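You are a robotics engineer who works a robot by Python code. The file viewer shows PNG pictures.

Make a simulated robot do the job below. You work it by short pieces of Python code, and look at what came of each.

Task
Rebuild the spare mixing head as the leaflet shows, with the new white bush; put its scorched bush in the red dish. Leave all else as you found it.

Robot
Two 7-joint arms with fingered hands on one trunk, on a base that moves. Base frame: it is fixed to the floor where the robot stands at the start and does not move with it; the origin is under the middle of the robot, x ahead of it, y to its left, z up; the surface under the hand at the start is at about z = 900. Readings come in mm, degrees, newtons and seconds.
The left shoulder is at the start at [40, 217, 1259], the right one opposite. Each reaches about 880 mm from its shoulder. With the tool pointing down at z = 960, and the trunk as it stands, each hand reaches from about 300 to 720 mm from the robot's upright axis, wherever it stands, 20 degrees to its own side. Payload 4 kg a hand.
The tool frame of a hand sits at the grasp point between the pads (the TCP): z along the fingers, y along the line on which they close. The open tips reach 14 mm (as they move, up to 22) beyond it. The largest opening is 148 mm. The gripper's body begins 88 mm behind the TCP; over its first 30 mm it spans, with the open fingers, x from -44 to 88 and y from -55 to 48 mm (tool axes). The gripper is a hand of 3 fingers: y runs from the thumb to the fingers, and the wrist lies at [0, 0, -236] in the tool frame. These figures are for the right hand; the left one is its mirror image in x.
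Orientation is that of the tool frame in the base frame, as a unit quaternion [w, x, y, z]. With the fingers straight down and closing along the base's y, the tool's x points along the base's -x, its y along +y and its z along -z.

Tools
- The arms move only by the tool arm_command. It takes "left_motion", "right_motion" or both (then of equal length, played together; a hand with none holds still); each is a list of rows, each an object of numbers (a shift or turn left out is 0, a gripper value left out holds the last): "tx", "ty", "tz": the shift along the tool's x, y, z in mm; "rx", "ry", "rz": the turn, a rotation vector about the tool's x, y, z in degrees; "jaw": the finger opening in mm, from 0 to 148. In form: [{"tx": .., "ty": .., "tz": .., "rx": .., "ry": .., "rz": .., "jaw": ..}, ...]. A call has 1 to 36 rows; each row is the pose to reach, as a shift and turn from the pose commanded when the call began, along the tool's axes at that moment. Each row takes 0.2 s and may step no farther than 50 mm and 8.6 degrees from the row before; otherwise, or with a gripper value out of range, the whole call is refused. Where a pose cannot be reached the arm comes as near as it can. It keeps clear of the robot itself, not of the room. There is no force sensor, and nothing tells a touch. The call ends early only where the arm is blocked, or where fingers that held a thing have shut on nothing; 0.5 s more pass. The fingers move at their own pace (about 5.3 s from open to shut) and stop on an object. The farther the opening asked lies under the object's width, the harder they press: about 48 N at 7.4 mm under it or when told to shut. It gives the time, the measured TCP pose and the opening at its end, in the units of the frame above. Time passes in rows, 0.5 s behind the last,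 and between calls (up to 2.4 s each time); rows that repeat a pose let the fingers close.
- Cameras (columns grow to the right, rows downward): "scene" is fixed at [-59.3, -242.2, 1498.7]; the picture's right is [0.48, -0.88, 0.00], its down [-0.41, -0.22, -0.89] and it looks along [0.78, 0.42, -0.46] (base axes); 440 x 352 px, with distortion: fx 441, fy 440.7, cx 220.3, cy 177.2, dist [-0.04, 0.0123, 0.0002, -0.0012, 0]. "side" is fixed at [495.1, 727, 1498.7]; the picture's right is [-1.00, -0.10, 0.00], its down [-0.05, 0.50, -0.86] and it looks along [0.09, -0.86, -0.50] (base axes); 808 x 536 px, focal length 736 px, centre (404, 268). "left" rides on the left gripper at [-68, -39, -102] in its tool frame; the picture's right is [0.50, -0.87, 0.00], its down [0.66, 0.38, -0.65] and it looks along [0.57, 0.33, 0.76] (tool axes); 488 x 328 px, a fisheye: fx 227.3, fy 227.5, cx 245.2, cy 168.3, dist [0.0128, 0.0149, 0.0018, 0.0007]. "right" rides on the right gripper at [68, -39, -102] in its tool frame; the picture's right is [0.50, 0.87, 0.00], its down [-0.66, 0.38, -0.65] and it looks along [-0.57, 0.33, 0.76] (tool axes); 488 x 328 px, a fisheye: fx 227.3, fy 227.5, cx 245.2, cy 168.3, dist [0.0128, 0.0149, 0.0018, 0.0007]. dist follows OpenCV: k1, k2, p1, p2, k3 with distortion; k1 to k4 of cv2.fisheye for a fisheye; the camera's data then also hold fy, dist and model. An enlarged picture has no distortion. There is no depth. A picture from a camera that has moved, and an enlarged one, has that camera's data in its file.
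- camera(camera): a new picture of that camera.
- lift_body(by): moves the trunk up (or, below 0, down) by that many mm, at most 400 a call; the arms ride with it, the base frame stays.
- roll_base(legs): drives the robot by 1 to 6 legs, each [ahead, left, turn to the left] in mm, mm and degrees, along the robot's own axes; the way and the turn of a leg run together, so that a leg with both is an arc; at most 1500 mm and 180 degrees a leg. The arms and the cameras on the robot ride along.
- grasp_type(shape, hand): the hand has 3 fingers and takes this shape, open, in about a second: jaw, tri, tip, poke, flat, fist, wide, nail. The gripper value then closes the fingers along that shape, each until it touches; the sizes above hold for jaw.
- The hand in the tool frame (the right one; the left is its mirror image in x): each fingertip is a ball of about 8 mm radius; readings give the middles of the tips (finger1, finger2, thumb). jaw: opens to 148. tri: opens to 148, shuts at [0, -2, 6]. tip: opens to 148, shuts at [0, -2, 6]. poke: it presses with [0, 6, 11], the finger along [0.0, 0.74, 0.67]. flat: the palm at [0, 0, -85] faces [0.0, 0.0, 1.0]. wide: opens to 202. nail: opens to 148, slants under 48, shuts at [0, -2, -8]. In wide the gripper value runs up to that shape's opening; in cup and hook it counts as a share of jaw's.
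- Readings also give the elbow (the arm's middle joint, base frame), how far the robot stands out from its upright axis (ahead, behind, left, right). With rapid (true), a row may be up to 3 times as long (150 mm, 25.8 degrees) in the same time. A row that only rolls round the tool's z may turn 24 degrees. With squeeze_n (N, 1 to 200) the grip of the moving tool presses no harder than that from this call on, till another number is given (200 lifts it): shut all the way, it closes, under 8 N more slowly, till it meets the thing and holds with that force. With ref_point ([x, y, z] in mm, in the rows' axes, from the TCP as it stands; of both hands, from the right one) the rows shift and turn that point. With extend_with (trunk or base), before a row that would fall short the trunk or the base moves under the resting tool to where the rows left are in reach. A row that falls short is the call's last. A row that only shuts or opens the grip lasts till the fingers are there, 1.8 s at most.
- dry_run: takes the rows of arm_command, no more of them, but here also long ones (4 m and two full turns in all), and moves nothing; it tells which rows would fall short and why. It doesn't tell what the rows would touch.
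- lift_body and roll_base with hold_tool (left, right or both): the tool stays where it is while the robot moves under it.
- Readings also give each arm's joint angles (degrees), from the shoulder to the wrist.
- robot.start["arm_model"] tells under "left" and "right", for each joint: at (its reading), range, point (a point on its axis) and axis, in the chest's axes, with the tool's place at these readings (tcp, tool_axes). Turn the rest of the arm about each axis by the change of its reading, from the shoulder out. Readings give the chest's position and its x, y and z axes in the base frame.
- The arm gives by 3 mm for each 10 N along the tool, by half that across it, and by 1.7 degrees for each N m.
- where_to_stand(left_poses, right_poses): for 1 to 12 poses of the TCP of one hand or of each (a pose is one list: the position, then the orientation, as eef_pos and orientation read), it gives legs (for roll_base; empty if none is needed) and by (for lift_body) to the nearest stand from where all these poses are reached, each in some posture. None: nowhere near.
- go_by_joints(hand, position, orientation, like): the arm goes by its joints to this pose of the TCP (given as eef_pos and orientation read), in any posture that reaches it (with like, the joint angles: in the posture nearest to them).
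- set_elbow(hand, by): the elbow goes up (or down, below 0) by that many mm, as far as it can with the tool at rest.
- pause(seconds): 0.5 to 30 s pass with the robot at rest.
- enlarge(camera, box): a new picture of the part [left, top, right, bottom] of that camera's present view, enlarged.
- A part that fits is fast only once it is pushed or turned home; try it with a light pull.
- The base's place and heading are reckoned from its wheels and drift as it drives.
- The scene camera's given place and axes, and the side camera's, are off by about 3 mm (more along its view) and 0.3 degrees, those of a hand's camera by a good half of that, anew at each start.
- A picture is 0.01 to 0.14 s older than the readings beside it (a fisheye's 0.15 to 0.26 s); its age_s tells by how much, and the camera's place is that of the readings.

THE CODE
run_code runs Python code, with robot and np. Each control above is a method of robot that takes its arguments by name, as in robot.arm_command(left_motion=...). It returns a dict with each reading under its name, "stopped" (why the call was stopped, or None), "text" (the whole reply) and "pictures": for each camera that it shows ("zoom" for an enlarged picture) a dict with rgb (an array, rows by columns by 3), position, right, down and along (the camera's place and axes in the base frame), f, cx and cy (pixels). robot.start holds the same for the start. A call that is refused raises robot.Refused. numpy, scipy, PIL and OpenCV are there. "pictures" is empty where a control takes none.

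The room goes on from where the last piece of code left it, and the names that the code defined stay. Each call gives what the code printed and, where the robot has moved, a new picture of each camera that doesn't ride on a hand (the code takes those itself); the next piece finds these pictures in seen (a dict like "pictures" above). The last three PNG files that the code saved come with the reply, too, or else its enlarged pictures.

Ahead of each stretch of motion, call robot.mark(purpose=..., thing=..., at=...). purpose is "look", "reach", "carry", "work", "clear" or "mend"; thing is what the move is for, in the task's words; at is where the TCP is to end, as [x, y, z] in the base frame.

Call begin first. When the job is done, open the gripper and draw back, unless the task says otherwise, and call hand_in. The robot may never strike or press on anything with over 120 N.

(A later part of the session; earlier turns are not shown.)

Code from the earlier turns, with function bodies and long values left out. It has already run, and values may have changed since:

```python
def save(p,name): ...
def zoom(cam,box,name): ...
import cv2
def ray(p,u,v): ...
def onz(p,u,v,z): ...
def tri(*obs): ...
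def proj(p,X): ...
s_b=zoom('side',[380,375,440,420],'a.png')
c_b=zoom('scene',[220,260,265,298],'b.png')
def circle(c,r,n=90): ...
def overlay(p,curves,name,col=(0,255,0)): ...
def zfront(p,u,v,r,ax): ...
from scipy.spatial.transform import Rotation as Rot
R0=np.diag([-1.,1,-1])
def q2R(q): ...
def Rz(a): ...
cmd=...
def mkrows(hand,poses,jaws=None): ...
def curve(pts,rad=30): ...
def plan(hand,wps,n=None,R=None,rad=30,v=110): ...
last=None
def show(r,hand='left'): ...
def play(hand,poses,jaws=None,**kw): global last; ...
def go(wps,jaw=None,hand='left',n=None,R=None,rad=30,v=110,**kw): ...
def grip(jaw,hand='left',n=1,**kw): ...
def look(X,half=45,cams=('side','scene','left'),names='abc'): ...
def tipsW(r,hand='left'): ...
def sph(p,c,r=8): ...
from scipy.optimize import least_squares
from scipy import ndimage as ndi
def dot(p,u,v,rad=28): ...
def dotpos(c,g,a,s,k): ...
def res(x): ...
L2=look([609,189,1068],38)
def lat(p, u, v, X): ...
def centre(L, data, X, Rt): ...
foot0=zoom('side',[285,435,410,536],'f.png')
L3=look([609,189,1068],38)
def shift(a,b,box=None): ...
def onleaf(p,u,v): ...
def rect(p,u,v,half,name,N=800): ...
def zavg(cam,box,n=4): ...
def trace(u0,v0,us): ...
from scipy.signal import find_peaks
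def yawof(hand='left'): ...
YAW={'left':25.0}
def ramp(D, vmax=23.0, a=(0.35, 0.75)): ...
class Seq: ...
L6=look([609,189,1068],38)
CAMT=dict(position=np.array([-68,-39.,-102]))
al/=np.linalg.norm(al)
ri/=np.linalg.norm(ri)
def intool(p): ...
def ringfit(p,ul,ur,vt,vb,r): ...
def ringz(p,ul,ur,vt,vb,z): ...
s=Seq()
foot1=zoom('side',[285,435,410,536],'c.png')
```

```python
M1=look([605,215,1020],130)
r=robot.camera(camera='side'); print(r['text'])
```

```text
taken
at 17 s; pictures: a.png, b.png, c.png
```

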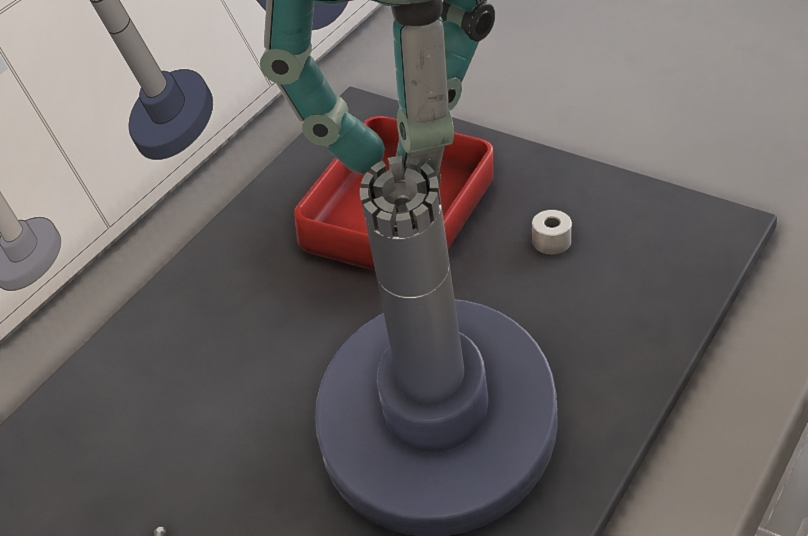

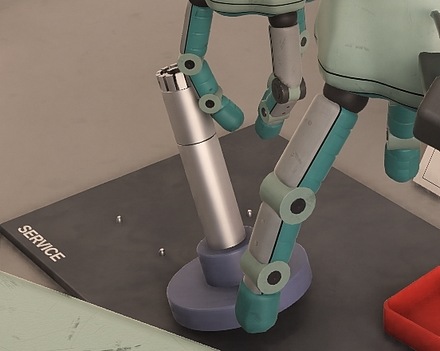

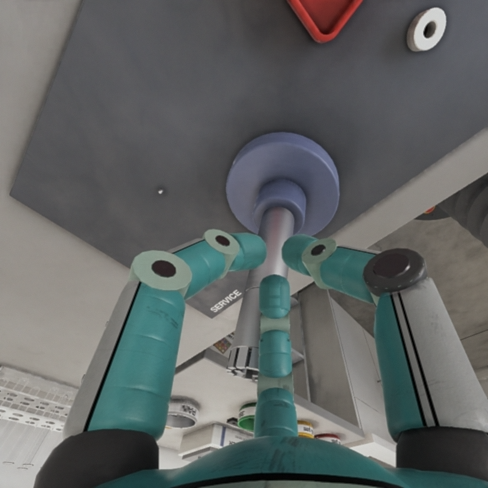

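```python
Tt,e=tri((M1['side'],400,187),(M1['scene'],173,73)); Cc,e2=tri((M1['side'],431,375),(M1['scene'],225,249))
u=(Tt-Cc)/np.linalg.norm(Tt-Cc); print(Tt,e,Cc,e2,u,np.degrees(np.arccos(u[2])),np.degrees(np.arctan2(u[1],u[0])))
Fb=Tt-184*u; h=np.r_[u[:2],0]/np.linalg.norm(u[:2]); piv=Fb+55*(h*u[2]-np.array([0,0,1])*np.linalg.norm(u[:2])); print('foot centre',Fb,'pivot',piv,'rest centre',piv-55*h)
print(tipsW(last))
print('knuckles',tri((M1['side'],448,128),(M1['scene'],189,64)),onz(M1['scene'],210,104,1087))
M2=look(Tt-[0,15,5],55)
```

```text
[ 596.62428455  243.54581525 1102.64439939] [np.float64(2.34), np.float64(2.34)] [595.16985234 204.11245545 965.03644801] [np.float64(3.04), np.float64(3.04)] [0.01015992 0.27546121 0.9612585 ] 16.00066470683246 87.8877004140438
foot centre [594.75485988 192.86095338 925.77283574] pivot [596.70352576 245.69424638 910.61216782] rest centre [594.67632301 190.73161864 910.61216782]
[[ 624.88882403  180.28829187 1071.80986867]
 [ 605.13808518  198.83195364 1070.3229513 ]
 [ 604.65548129  169.94277883 1071.8567938 ]]
knuckles (array([ 582.87419151,  221.68071345, 1118.19648529]), [np.float64(0.65), np.float64(0.65)]) [ 589.87787516  210.05960893 1087.        ]
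at 17 s; pictures: a.png, b.png, c.png
```

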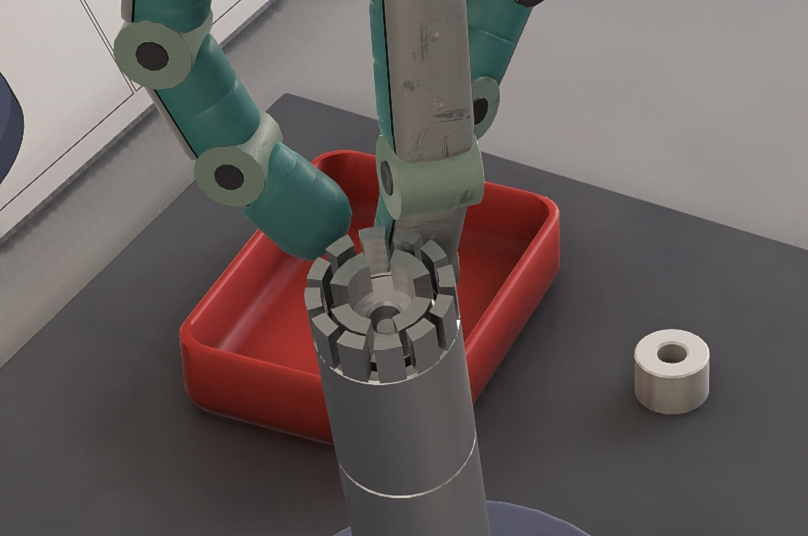

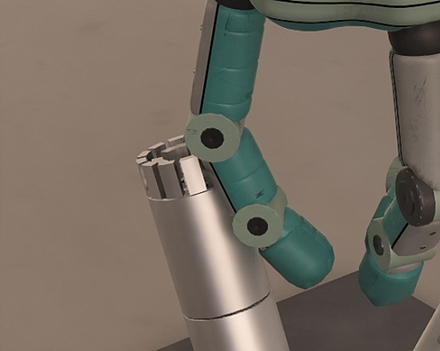

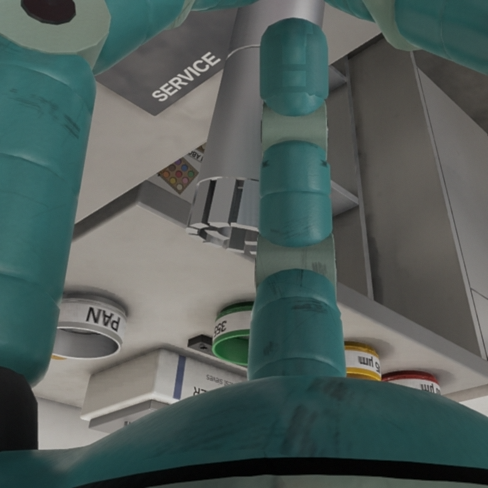

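```python
BIAS=np.array([2.1,1.4,-0.7]); RB=Rot.from_rotvec(np.radians([-0.08,0.17,0])).as_matrix()
def resync(r,hand='left'):
    cmd[hand]=[np.array(r[hand+'_eef_pos'])+(BIAS if hand=='left' else 0),(RB.T if hand=='left' else np.eye(3))@q2R(r[hand+'_orientation'])]
resync(last)
p0=cmd['left'][0].copy()
robot.mark(purpose='mend',thing='mixing head, tilted against a finger',at=(p0+[0,-63,-12]).tolist())
r=go([p0+[0,-27,-3.5],p0+[0,-63,-12]],n=16,R=Rz(-33)@R0); YAW['left']=-33
M1=look([600,190,1020],130)
```

```text
t 20.6 stopped None | cmd [ 613.3  119.4 1064.7] meas [ 608.2  121.3 1064.4] d [-5.1  1.9 -0.3] rot err [-0.37  0.35 -0.1 ] w 13.8
   tips [[-12.0, 6.7, 5.5], [12.0, 7.1, 6.1], [0.2, -13.8, 5.1]] q [99.4, 18.6, -99.8, 66.5, -112.3, 105.4, -109.5] elbow [391.5, 306.3, 1315.0] chest [6.5, 0.8, 1257.4]
at 21 s; pictures: scene, side, a.png, b.png, c.png
```

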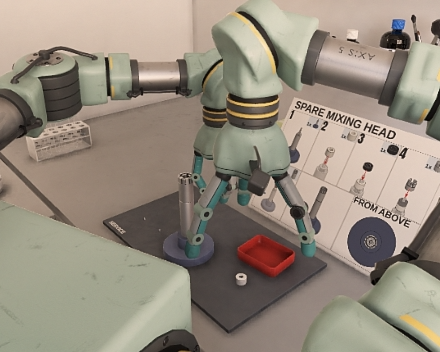

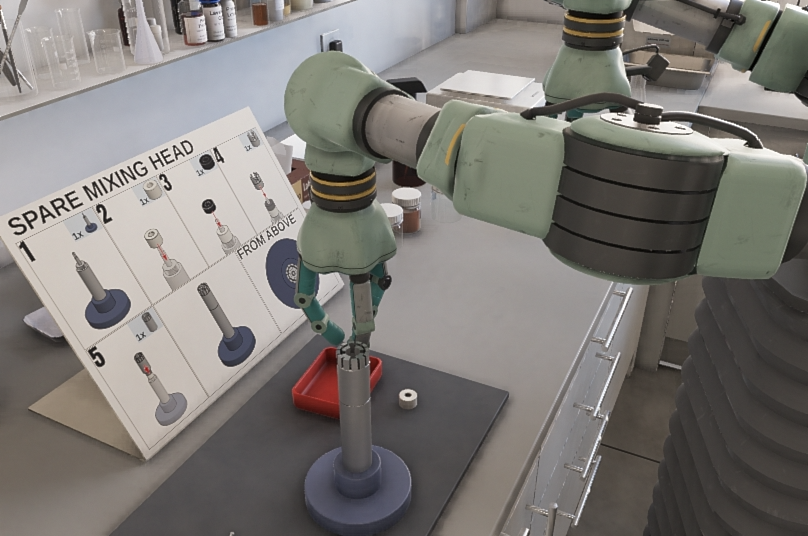

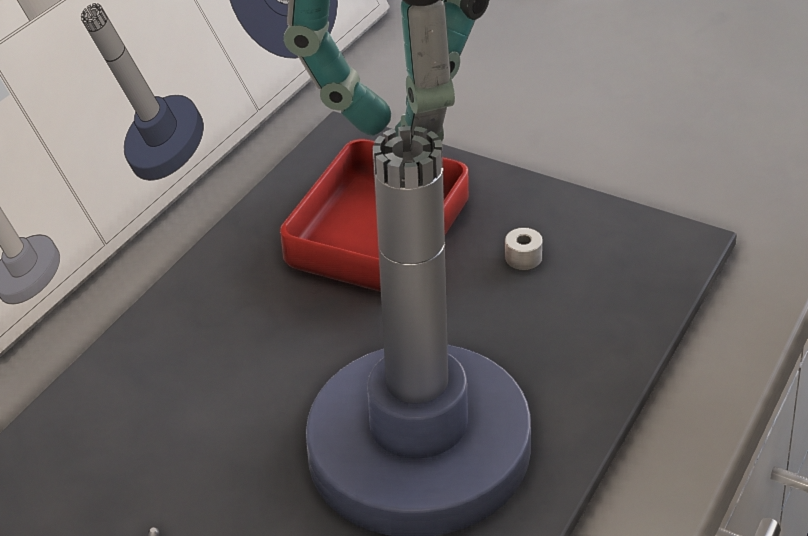

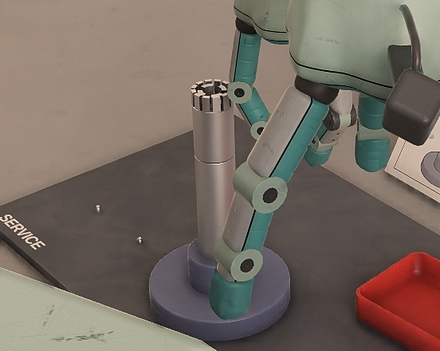

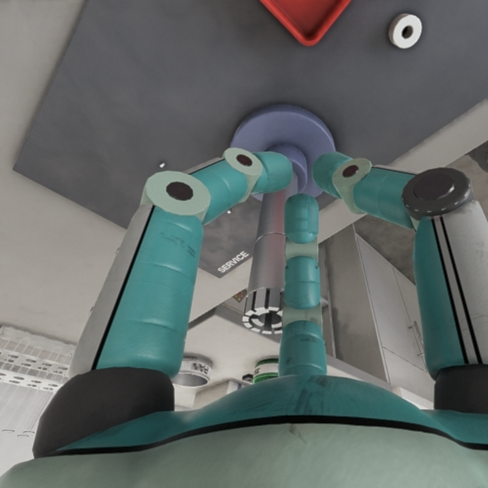

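```python
N1=look([595,191,1075],36,cams=('side','scene','right'))
```

```text
at 21 s; pictures: a.png, b.png, c.png
```

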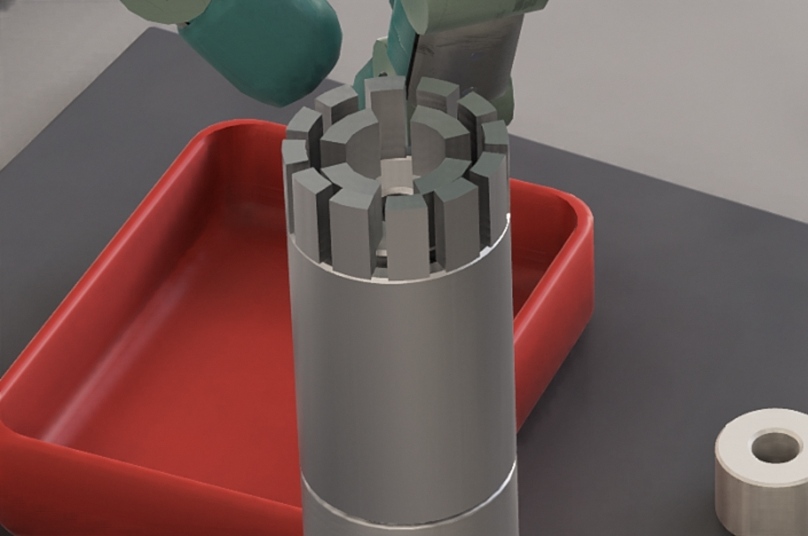

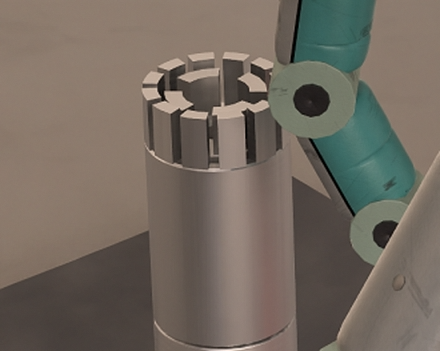

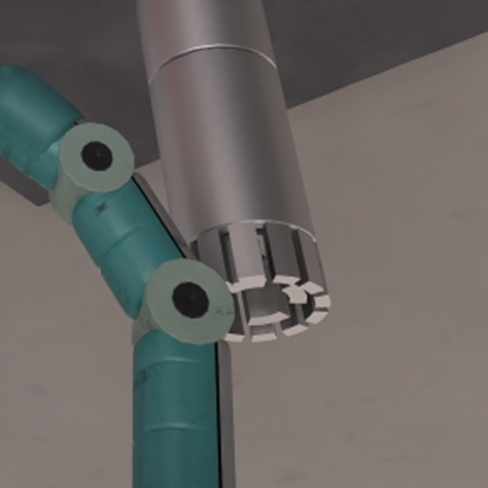

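```python
T2,e=tri((N1['side'],396,143),(N1['scene'],216,84)); print(T2,e)
def topview(p,c,half=18,N=400):
    g=np.linspace(-half,half,N); xx,yy=np.meshgrid(c[0]+g,c[1]-g)
    uv=proj(p,np.stack([xx.ravel(),yy.ravel(),np.full(N*N,c[2])],1)).astype(np.float32).reshape(N,N,2)
    return cv2.remap(p['rgb'],uv[...,0],uv[...,1],cv2.INTER_CUBIC)
save(np.hstack([topview(L6['side'],[609.57,188.67,1095.6]),np.clip(topview(N1['side'],T2+[0,0,.15])*1.5,0,255).astype(np.uint8)]),'a.png')
print(last['text'])
```

```text
[ 595.39825092  191.24455389 1095.83321304] [np.float64(0.18), np.float64(0.18)]
t: 20.6
left_eef_pos: [608.2, 121.3, 1064.4]
left_orientation: [-0.002, 0.285, 0.959, -0.004]
left_grip_width: 13.8
left_shape: jaw
left_fingertips: [[-12.0, 6.7, 5.5], [12.0, 7.1, 6.1], [0.2, -13.8, 5.1]]
left_joint angles: [99.4, 18.6, -99.8, 66.5, -112.3, 105.4, -109.5]
left_elbow: [391.5, 306.3, 1315.0]
right_eef_pos: [380.1, -46.0, 1172.3]
right_orientation: [-0.001, 0.0, 1.0, 0.0]
right_grip_width: 147.8
right_shape: jaw
right_fingertips: [[70.8, 40.8, 5.7], [-71.0, 41.5, 6.2], [-0.1, -82.2, 6.2]]
right_joint angles: [105.2, 21.1, -78.5, 114.7, -112.4, 122.8, 144.1]
right_elbow: [375.2, -318.0, 1355.8]
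left joints allow a turn about the tool's z of: [60.0, -300.0]
trunk travel left (down, up): [-429.0, 77.0]
robot x, y, heading: [-1.4, -0.9, -0.1]
stands out: [668.0, 276.0, 380.0, 383.0]
chest position: [6.5, 0.8, 1257.4]
chest axes: [[1.0, 0.0, -0.0051], [0.0, 1.0, -0.0002], [0.0051, 0.0002, 1.0]]
at 21 s; pictures: a.png
```

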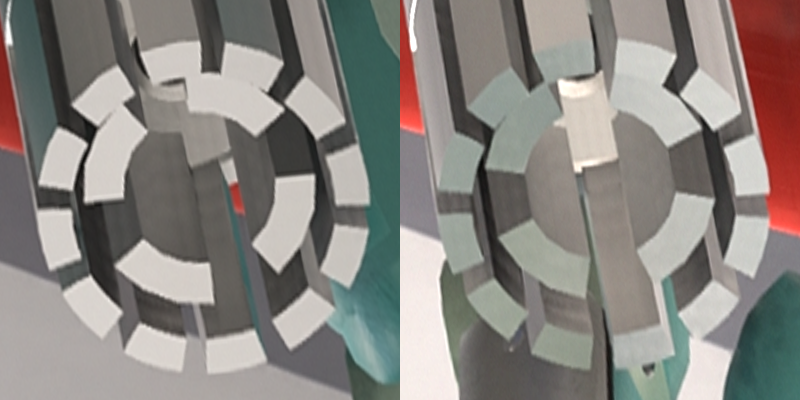

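```python
resync(last); p0=cmd['left'][0].copy()
AX=np.array([595.85,191.3]); ax=T2[:2].copy()
robot.mark(purpose='reach',thing='slotted outer sleeve of the mixing head',at=[*AX,1072])
r=go([[p0[0],p0[1]-2,1128],[*AX,1128],[*AX,1072]],jaw=44,n=15,R=Rz(-80)@R0,rad=[26,16]); YAW['left']=-80
L9=look([*ax,1068],38)
```

```text
t 24.0 stopped None | cmd [ 595.85  191.3  1072.  ] meas [ 593.6  188.7 1072.2] d [-2.25 -2.6   0.2 ] rot err [-0.18  0.15 -0.1 ] w 44.7
   tips [[-26.5, 14.3, 6.0], [25.8, 15.0, 5.9], [0.0, -30.0, 6.6]] q [103.5, 28.1, -105.1, 74.3, -107.9, 102.1, -157.7] elbow [366.6, 365.2, 1331.0] chest [6.3, 1.1, 1257.4]
at 24 s; pictures: scene, side, a.png, b.png, c.png
```

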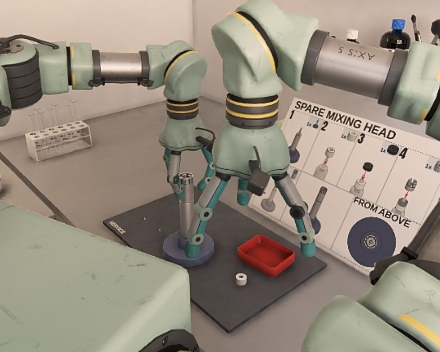

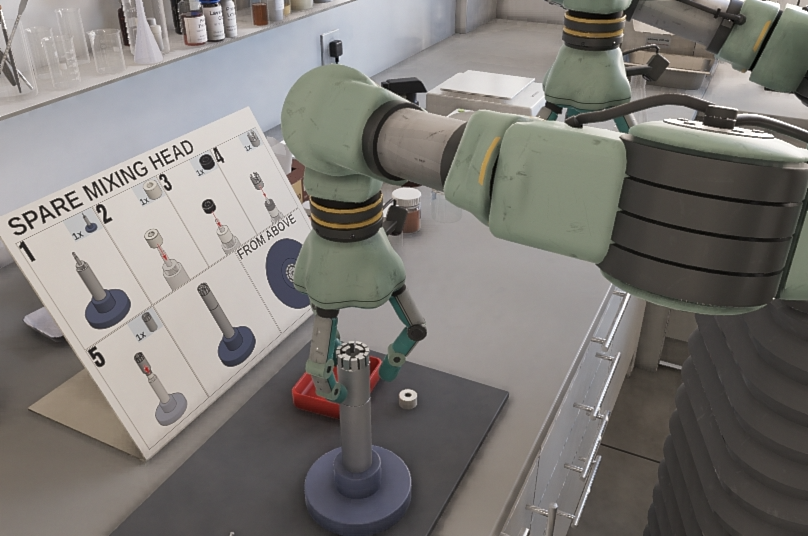

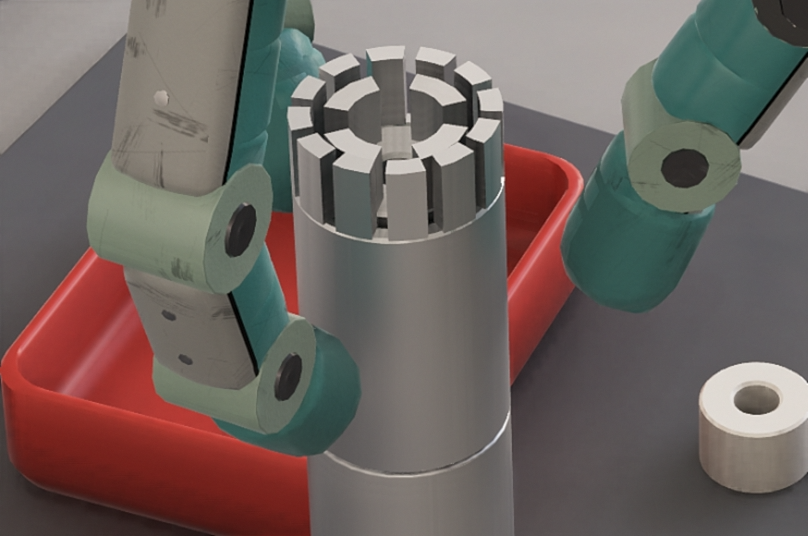

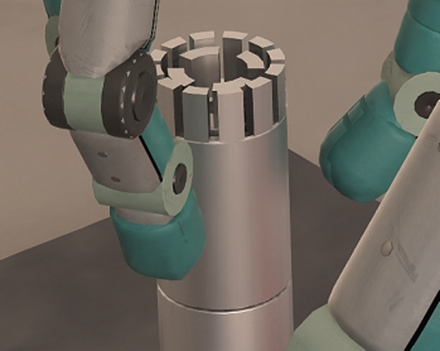

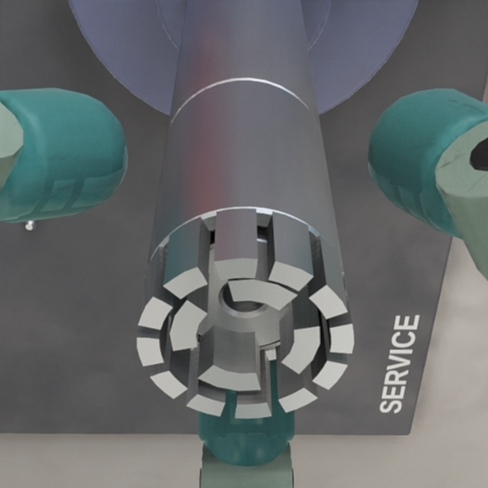

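```python
C0=np.array([-2.1,-1.4])
def offs(L,e,r=15):
    c,fn=ringfit(intool(L['left']),*e,r); w=(Rz(YAW['left'])@R0)@np.r_[c[:2]-C0,0]; print('in tool',c,fn,'part - hand (base)',w[:2].round(2)); return c
offs(L9,(136,355,258.5,417.5))
for y in (200,230,255):
    print(y,Seq().turn(y).dry().split('\n')[0])
```

```text
in tool [ -2.97  -1.68 -21.96] [ 0.4 -0.4 -0.5  0.6] part - hand (base) [-0.12 -0.91]
200 left hand would fall short: row 9, 10, 11, 12, 13, 14 (row 9: joint 7 at its end (1 is at the shoulder); short by 0.0 mm and 159.0 degrees; another posture of the arm reaches the last pose; with extend_with the robot looks for a place from which the rows are in reach)
230 left hand would fall short: row 10, 11, 12, 13, 14, 15, 16 (row 10: joint 7 at its end (1 is at the shoulder); short by 2.0 mm and 145.0 degrees; another posture of the arm reaches the last pose; with extend_with the robot looks for a place from which the rows are in reach)
255 left hand would fall short: row 10, 11, 12, 13, 14, 15, 16, 17 (row 10: joint 7 at its end (1 is at the shoulder); short by 1.0 mm and 143.0 degrees; another posture of the arm reaches the last pose; with extend_with the robot looks for a place from which the rows are in reach)
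at 24 s; pictures: scene, side
```

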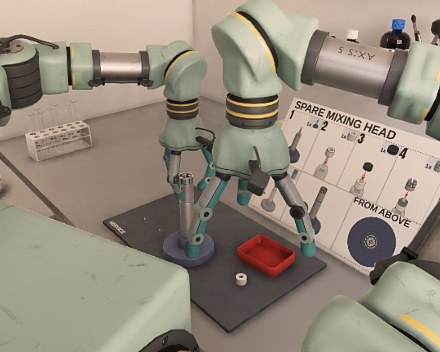

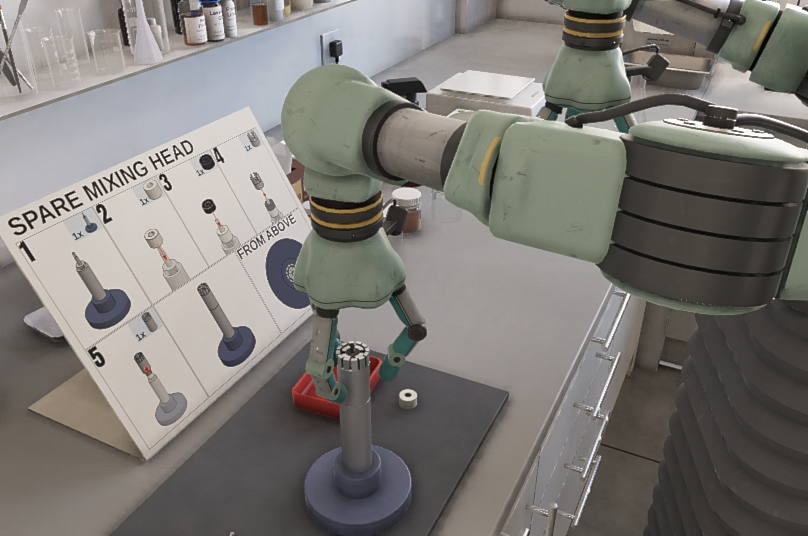

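```python
def mkrows(hand,poses,jaws=None):
    p0,Rc=cmd[hand]; rows=[]; prev=np.zeros(3)
    for i,(p,R) in enumerate(poses):
        t=Rc.T@(np.array(p)-p0); r=Rot.from_matrix(Rc.T@R).as_rotvec(degrees=True); a=np.linalg.norm(r)
        if a>1e-6: r=min((r/a*(a+360*k) for k in (-1,0,1)),key=lambda x:np.linalg.norm(x-prev))
        prev=r
        row=dict(tx=t[0],ty=t[1],tz=t[2],rx=r[0],ry=r[1],rz=r[2])
        if jaws is not None and jaws[i] is not None: row['jaw']=jaws[i]
        rows.append({k:round(float(v),3) for k,v in row.items()})
    return rows
print(Seq().turn(240).dry().split('\n')[0])
AX=np.array([595.8,190.7])
foot0=zoom('side',[295,435,420,536],'f.png')
robot.mark(purpose='work',thing='slotted outer sleeve of the mixing head (unscrew)',at=[*AX,1072])
s=Seq(); s.p=np.array([*AX,1072]); r=s.hold(23,4).turn(-58,vmax=10).run(squeeze_n=18)
L10=look([*ax,1068],38,cams=('side','left'))
```

```text
every row is in reach
t 27.3 stopped None | cmd [ 595.8  190.7 1072. ] meas [ 594.9  190.9 1072.4] d [-0.9  0.2  0.4] rot err [-0.16 -0.04  0.  ] w 29.4
   tips [[-17.9, 9.7, 5.7], [17.0, 10.2, 6.1], [-0.3, -19.6, 3.8]] q [101.9, 28.4, -102.2, 74.5, -111.0, 104.2, -136.0] elbow [369.3, 363.2, 1323.5] chest [7.1, 1.5, 1259.6]
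at 27 s; pictures: scene, side, f.png, a.png, b.png
```

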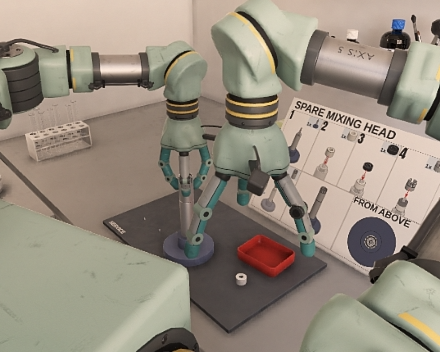

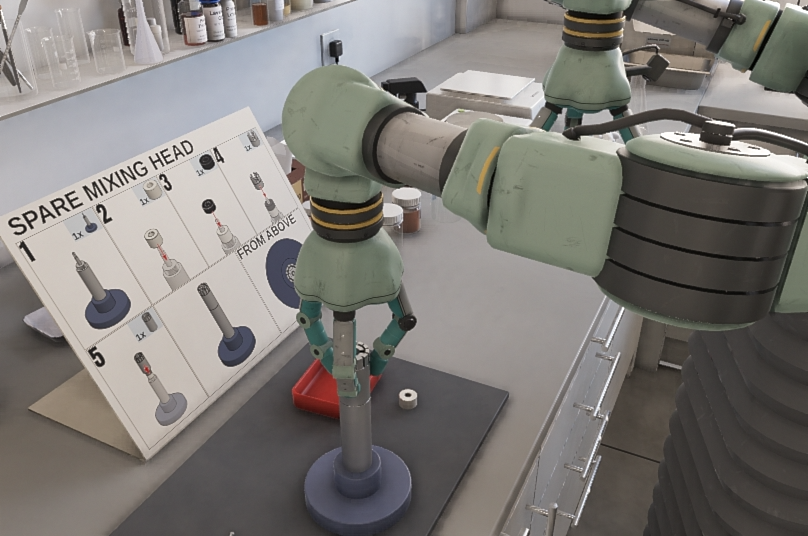

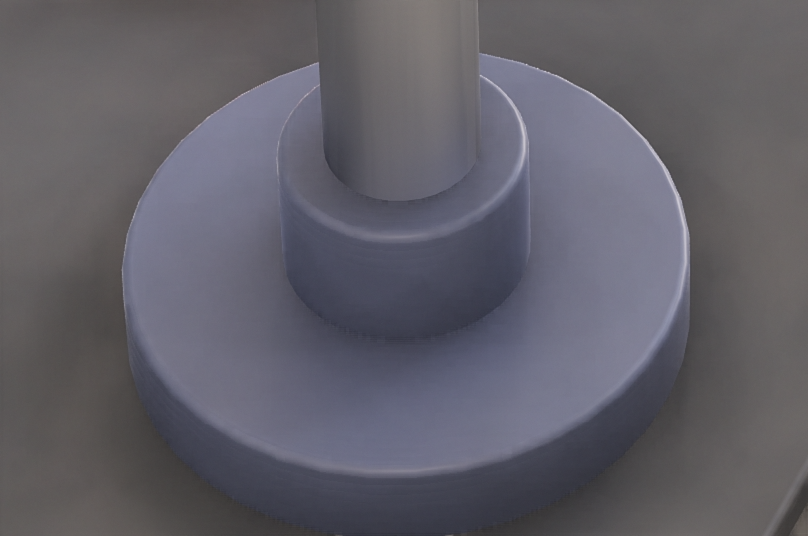

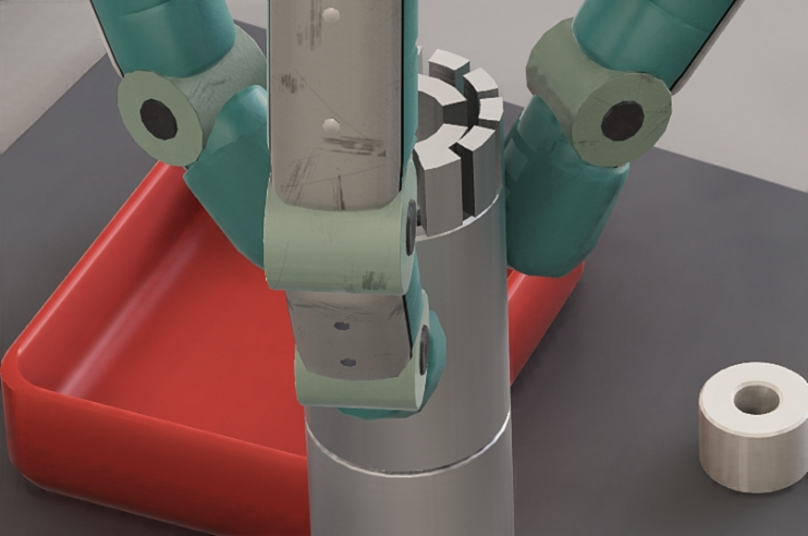

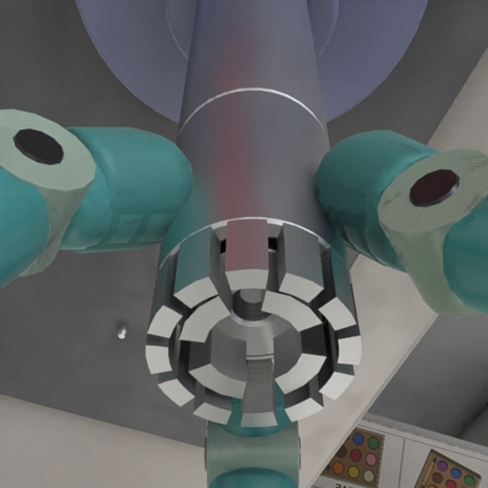

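```python
r=Seq().turn(240,p=[*AX,1073.3],vmax=20).run()
L11=look([*ax,1068],38)
foot1=robot.enlarge(camera='side',box=[295,435,420,536])['pictures']['zoom']
print('foot shift px',shift(foot0,foot1,[150,100,650,515]))
```

```text
t 31.1 stopped None | cmd [ 595.8  190.7 1073.3] meas [ 594.9  189.7 1073.6] d [-0.9 -1.   0.3] rot err [-0.21  0.14  0.26] w 28.8
   tips [[-17.9, 9.7, 5.7], [18.1, 9.3, 5.2], [0.2, -19.8, 4.1]] q [86.4, 27.7, -72.4, 74.5, -145.4, 131.3, 147.7] elbow [376.5, 359.4, 1246.1] chest [7.6, 1.3, 1259.9]
foot shift px (0.23, -0.23, 0.998)
at 31 s; pictures: scene, side, a.png, b.png, c.png
```

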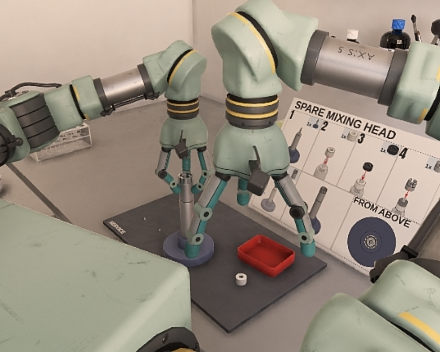

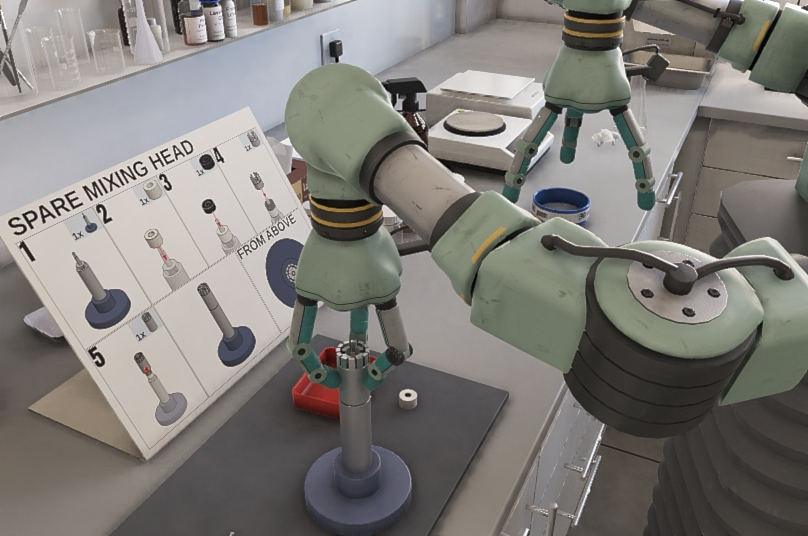

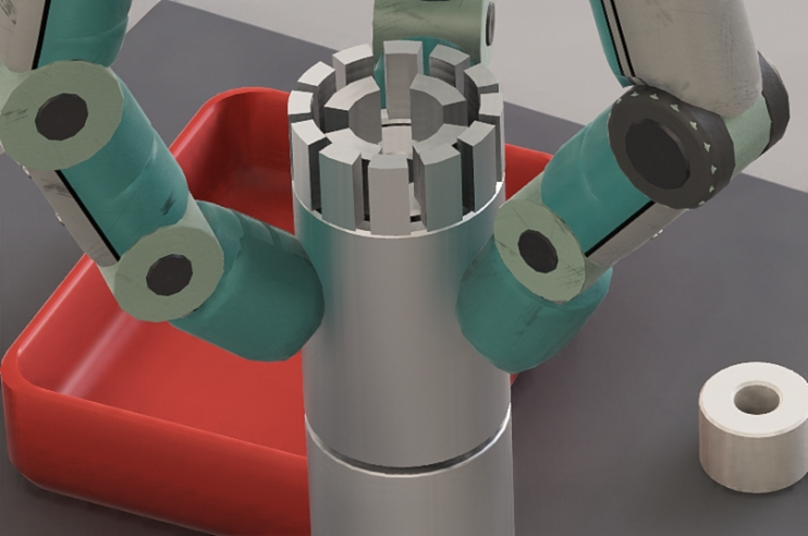

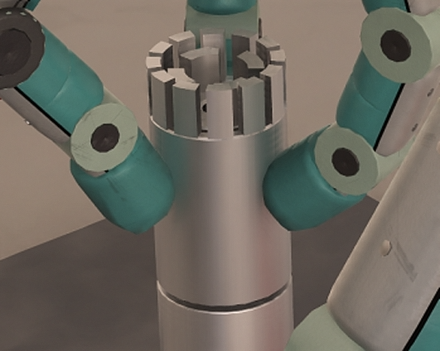

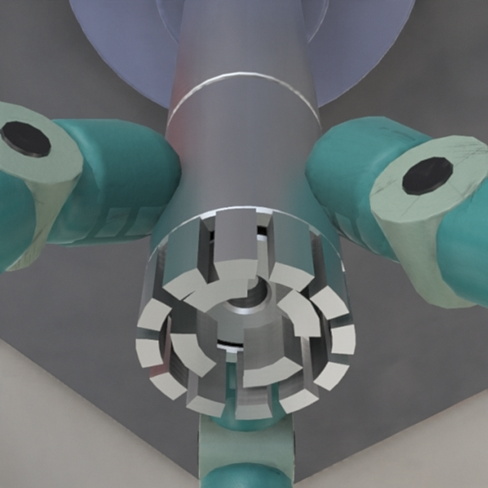

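```python
SB=[314,318,394,408]
def zprofile(p,rad,z0,z1,a0=92,a1=110,c=None):
    c=ax if c is None else c
    zs=np.arange(z0,z1,0.05); an=np.radians(np.linspace(a0,a1,25)); Z,A=np.meshgrid(zs,an,indexing='ij')
    uv=proj(p,np.stack([c[0]+rad*np.cos(A).ravel(),c[1]+rad*np.sin(A).ravel(),Z.ravel()],1))
    return zs,ndi.map_coordinates(p['rgb'].astype(float).mean(2),[uv[:,1],uv[:,0]],order=1).reshape(Z.shape).mean(1)
def seamgap(name='a.png'):
    p=zoom('side',[312,328,398,414],name); zs,v=zprofile(p,15,1040.5,1056); g=np.gradient(ndi.gaussian_filter1d(v,2))
    pk=find_peaks(np.abs(g),height=1.0)[0]; print('   edges',[(round(zs[i],2),round(g[i],1)) for i in pk]); return p
seamgap()
YA,YB=-82,242
def unscrew(z,w,op,sq,pitch=1.0,pull=1.3):
    s=Seq().hold(op).turn(YA,p=[*AX,z],vmax=23.5).hold(w).turn(YB,p=[*AX,z+pitch*(YB-YA)/360+pull],vmax=23.5); return s.run(squeeze_n=sq)
r=unscrew(1073,23,37,18); seamgap('b.png')
```

```text
edges [(np.float64(1042.45), np.float64(7.5)), (np.float64(1043.0), np.float64(-13.6)), (np.float64(1043.9), np.float64(-1.4)), (np.float64(1044.4), np.float64(9.5))]
t 40.1 stopped None | cmd [ 595.8  190.7 1075.2] meas [ 595.3  189.6 1074.4] d [-0.5 -1.1 -0.8] rot err [-0.16  0.04 -0.15] w 25.4
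   tips [[-16.9, 9.3, 5.0], [18.4, 10.6, 5.2], [0.3, -18.9, 5.0]] q [86.7, 27.8, -72.6, 74.8, -145.1, 131.3, 149.7] elbow [377.0, 357.2, 1250.1] chest [5.6, 1.1, 1258.6]
   edges [(np.float64(1042.5), np.float64(7.3)), (np.float64(1043.0), np.float64(-11.2)), (np.float64(1045.35), np.float64(4.3))]
at 40 s; pictures: scene, side, a.png, b.png
```

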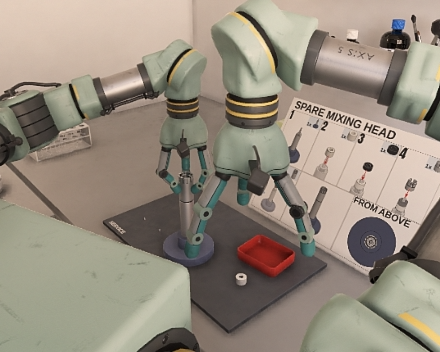

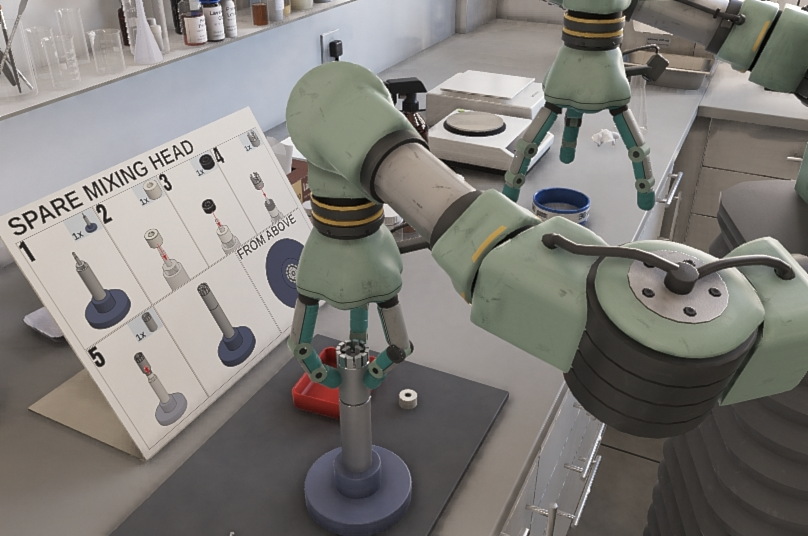

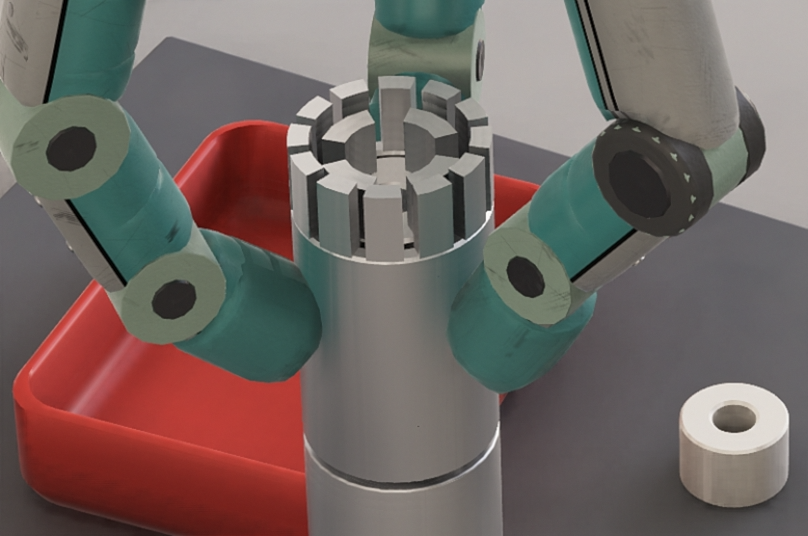

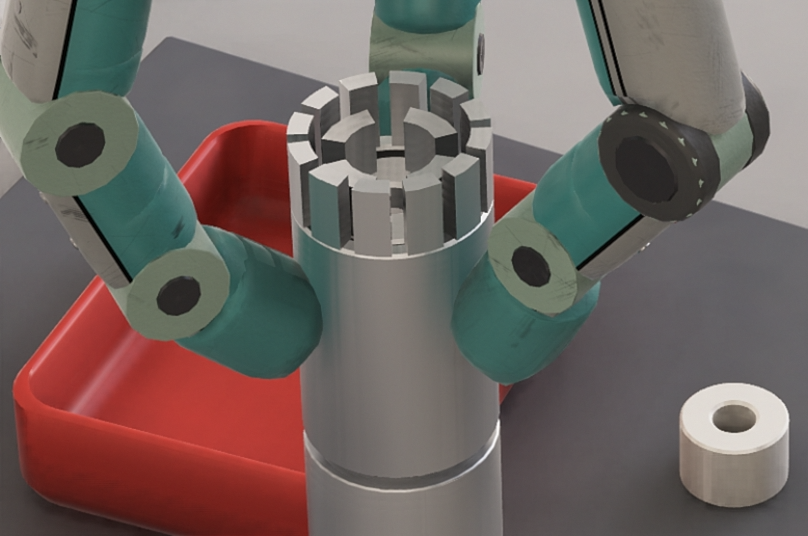

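```python
def sleeve_z(name='a.png'):
    p=zoom('side',[312,328,398,414],name); zs,v=zprofile(p,15,1082,1099,80,122); v=ndi.gaussian_filter1d(v,2); h=v-ndi.gaussian_filter1d(v,12)
    pk=find_peaks(h,height=5)[0]; return (zs[pk[0]] if len(pk) else None),p
zprev,_=sleeve_z(); print(zprev); ZS=[zprev]
z=1073.9
for k in range(3):
    r=unscrew(z,23,37,18); zz,_=sleeve_z(); seamgap('abc'[k]+'.png'); print('ring z',zz); ZS.append(zz); z+=0.9
    if r['stopped'] or zz is None or abs(zz-zprev-0.9)>0.4: break
    zprev=zz
```

```text
1086.499999999996
t 49.1 stopped None | cmd [ 595.8  190.7 1076.1] meas [ 593.1  190.6 1076.9] d [-2.7 -0.1  0.8] rot err [-0.06  0.1   0.01] w 30.1
   tips [[-17.1, 10.0, 4.0], [18.9, 10.2, 4.7], [0.1, -19.6, 3.9]] q [88.1, 27.8, -74.3, 74.4, -143.0, 130.2, 150.5] elbow [378.0, 360.9, 1252.1] chest [6.7, 0.3, 1255.3]
   edges [(np.float64(1042.5), np.float64(7.2)), (np.float64(1043.0), np.float64(-9.5)), (np.float64(1046.25), np.float64(2.6))]
ring z 1087.3499999999951
t 57.9 stopped None | cmd [ 595.8  190.7 1077. ] meas [ 593.1  188.9 1077.2] d [-2.7 -1.8  0.2] rot err [-0.1  -0.06 -0.15] w 29.2
   tips [[-16.9, 10.4, 4.5], [18.0, 9.7, 5.4], [0.1, -19.6, 3.9]] q [88.4, 28.0, -74.9, 74.7, -142.2, 129.6, 150.9] elbow [374.9, 363.8, 1254.7] chest [6.1, 0.6, 1255.6]
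   edges [(np.float64(1042.5), np.float64(7.2)), (np.float64(1043.05), np.float64(-9.0)), (np.float64(1046.5), np.float64(8.2)), (np.float64(1047.1), np.float64(-6.1))]
ring z 1088.2999999999943
t 66.8 stopped None | cmd [ 595.8  190.7 1077.9] meas [ 593.8  187.1 1078.1] d [-2.  -3.6  0.2] rot err [-0.16  0.04  0.01] w 28.7
   tips [[-15.4, 9.3, 5.3], [18.0, 9.7, 5.4], [-0.8, -18.8, 5.5]] q [88.0, 27.9, -74.4, 74.7, -142.7, 129.8, 150.8] elbow [376.3, 362.2, 1255.5] chest [6.9, 0.2, 1259.7]
   edges [(np.float64(1042.5), np.float64(7.2)), (np.float64(1043.05), np.float64(-8.0)), (np.float64(1046.5), np.float64(11.2)), (np.float64(1047.05), np.float64(-1.6)), (np.float64(1047.6), np.float64(1.3)), (np.float64(1048.2), np.float64(-1.3)), (np.float64(1048.6), np.float64(1.6)), (np.float64(1049.3), np.float64(-1.4)), (np.float64(1050.9), np.float64(-7.4))]
ring z 1091.6999999999912
at 67 s; pictures: scene, side, b.png, a.png, c.png
```

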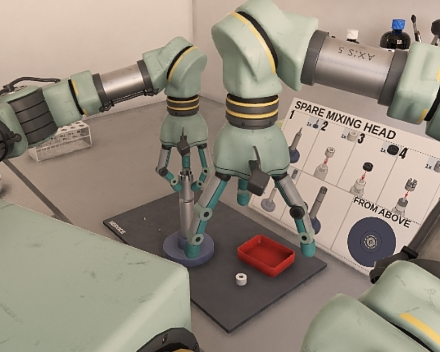

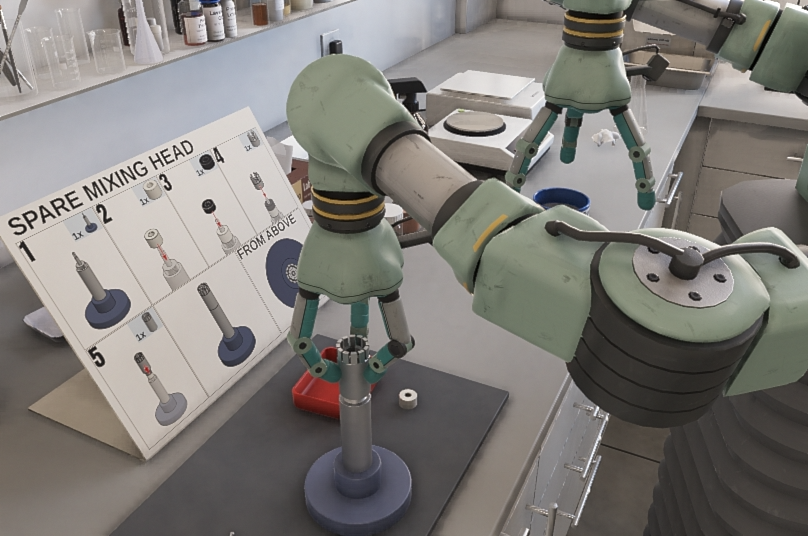

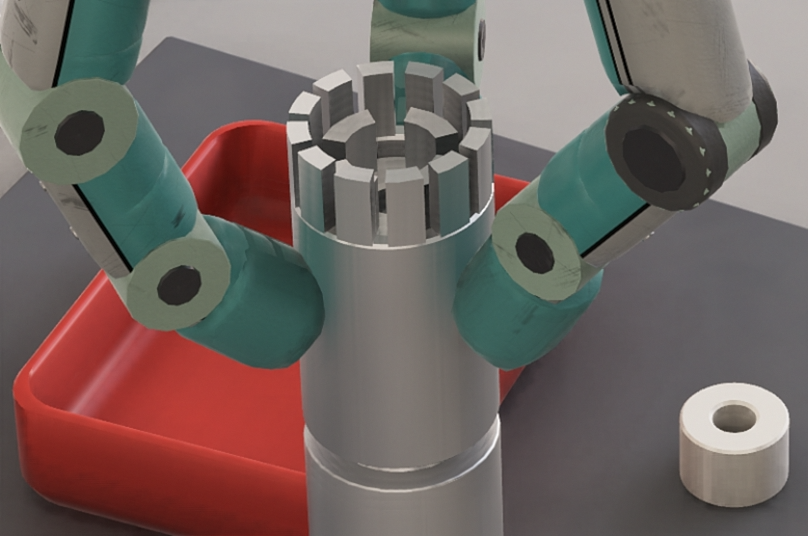

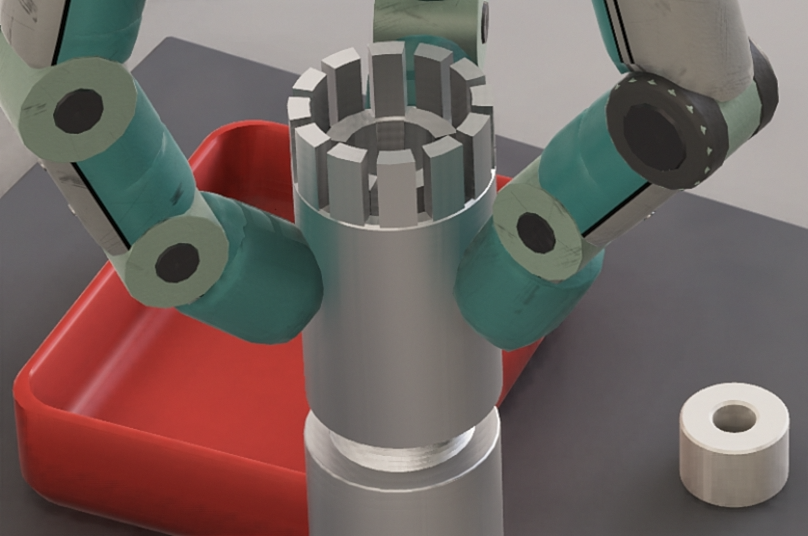

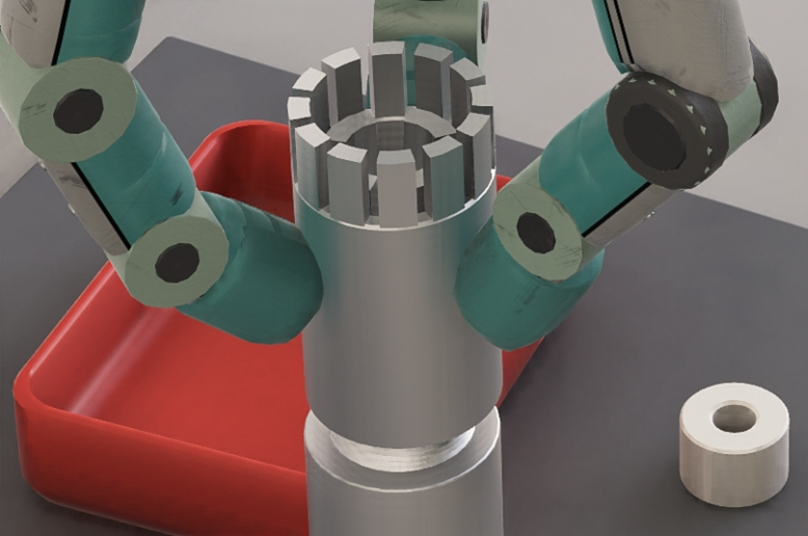

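```python
L12=look([*ax,1074],38)
```

```text
at 67 s; pictures: a.png, b.png, c.png
```

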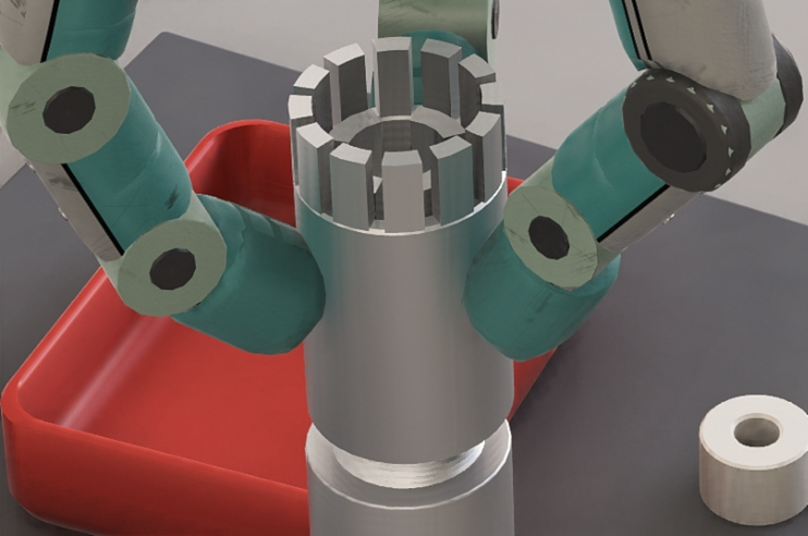

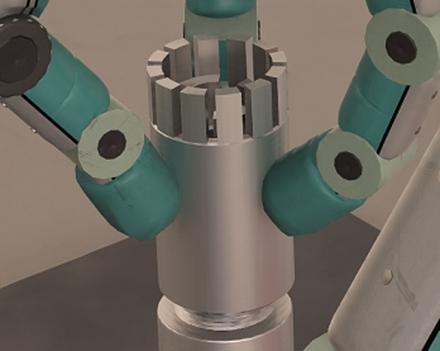

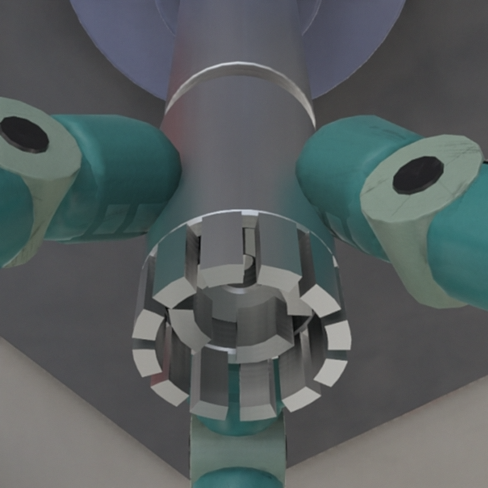

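```python
def path(s,wps,rad=30,yaw=None,j=None,v=150,acc=330,ya=0,yb=0,slow=()):
    # flowing path; yaw changes from ya mm after the start to yb mm before the end; slow=[(from,to,speed)] (negative = from the end)
    cu=curve([s.p]+list(wps),rad); a=np.r_[0,np.cumsum(np.linalg.norm(np.diff(cu,axis=0),axis=1))]; L=a[-1]
    g=np.linspace(0,L,1500); ds=g[1]; vv=np.full_like(g,v)
    for f,t,sp in slow: vv[(g>=(f if f>=0 else L+f))&(g<=(t if t>0 else L+t))]=sp
    vv[0]=vv[-1]=0
    for i in range(1,len(g)): vv[i]=min(vv[i],np.sqrt(vv[i-1]**2+2*acc*ds))
    for i in range(len(g)-2,-1,-1): vv[i]=min(vv[i],np.sqrt(vv[i+1]**2+2*acc*ds))
    tt=np.r_[0,np.cumsum(2*ds/(vv[1:]+vv[:-1]))]; n=int(np.ceil(tt[-1]/0.2)); y0=s.y
    for k in range(1,n+1):
        d=np.interp(tt[-1]*k/n,tt,g); s.p=np.array([np.interp(d,a,cu[:,i]) for i in range(3)])
        if yaw is not None:
            f=np.clip((d-ya)/(L-ya-yb),0,1); s.y=y0+(yaw-y0)*(0.5*f+0.5*f*f*(3-2*f))
        s.add(j)
    return s
Seq.path=path
cS=offs(L12,(132,351,262,421))
print(tri((s_b,381,236),(c_b,206.5,151.5)))
PS=np.array([646.0,348.0,940.5])
s=Seq().path([[*AX,1165],[*PS[:2],1165],PS],rad=[36,80],yaw=120,ya=60,yb=50,slow=[(0,45,60),(-14,0,35)],v=170)
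print(len(s.P),s.dry().split('\n')[0])
robot.mark(purpose='carry',thing='slotted outer sleeve of the mixing head',at=PS.tolist())
r=s.run()
K1=look([646,348,930],45,cams=('scene','left'))
H1=look([*ax,1070],34,cams=('side',),names='c')
```

```text
in tool [ -1.14  -1.57 -22.25] [-0.1  0.1  0.1 -0.1] part - hand (base) [0.3  0.93]
(array([557.86315448,  45.10696975, 925.32348616]), [np.float64(0.61), np.float64(0.61)])
19 every row is in reach
Traceback (most recent call last):
  File "code38", line 24, in <module>
    r=s.run()
  File "code22", line 27, in run
    r=play('left',s.P,s.J,**kw); YAW['left']=s.y; return r
  File "code11", line 38, in play
    r=robot.arm_command(**{hand+'_motion':mkrows(hand,poses,jaws)},**kw)
Refused: row 7 steps farther than a row can; nothing moved
at 67 s; pictures: scene, side
```

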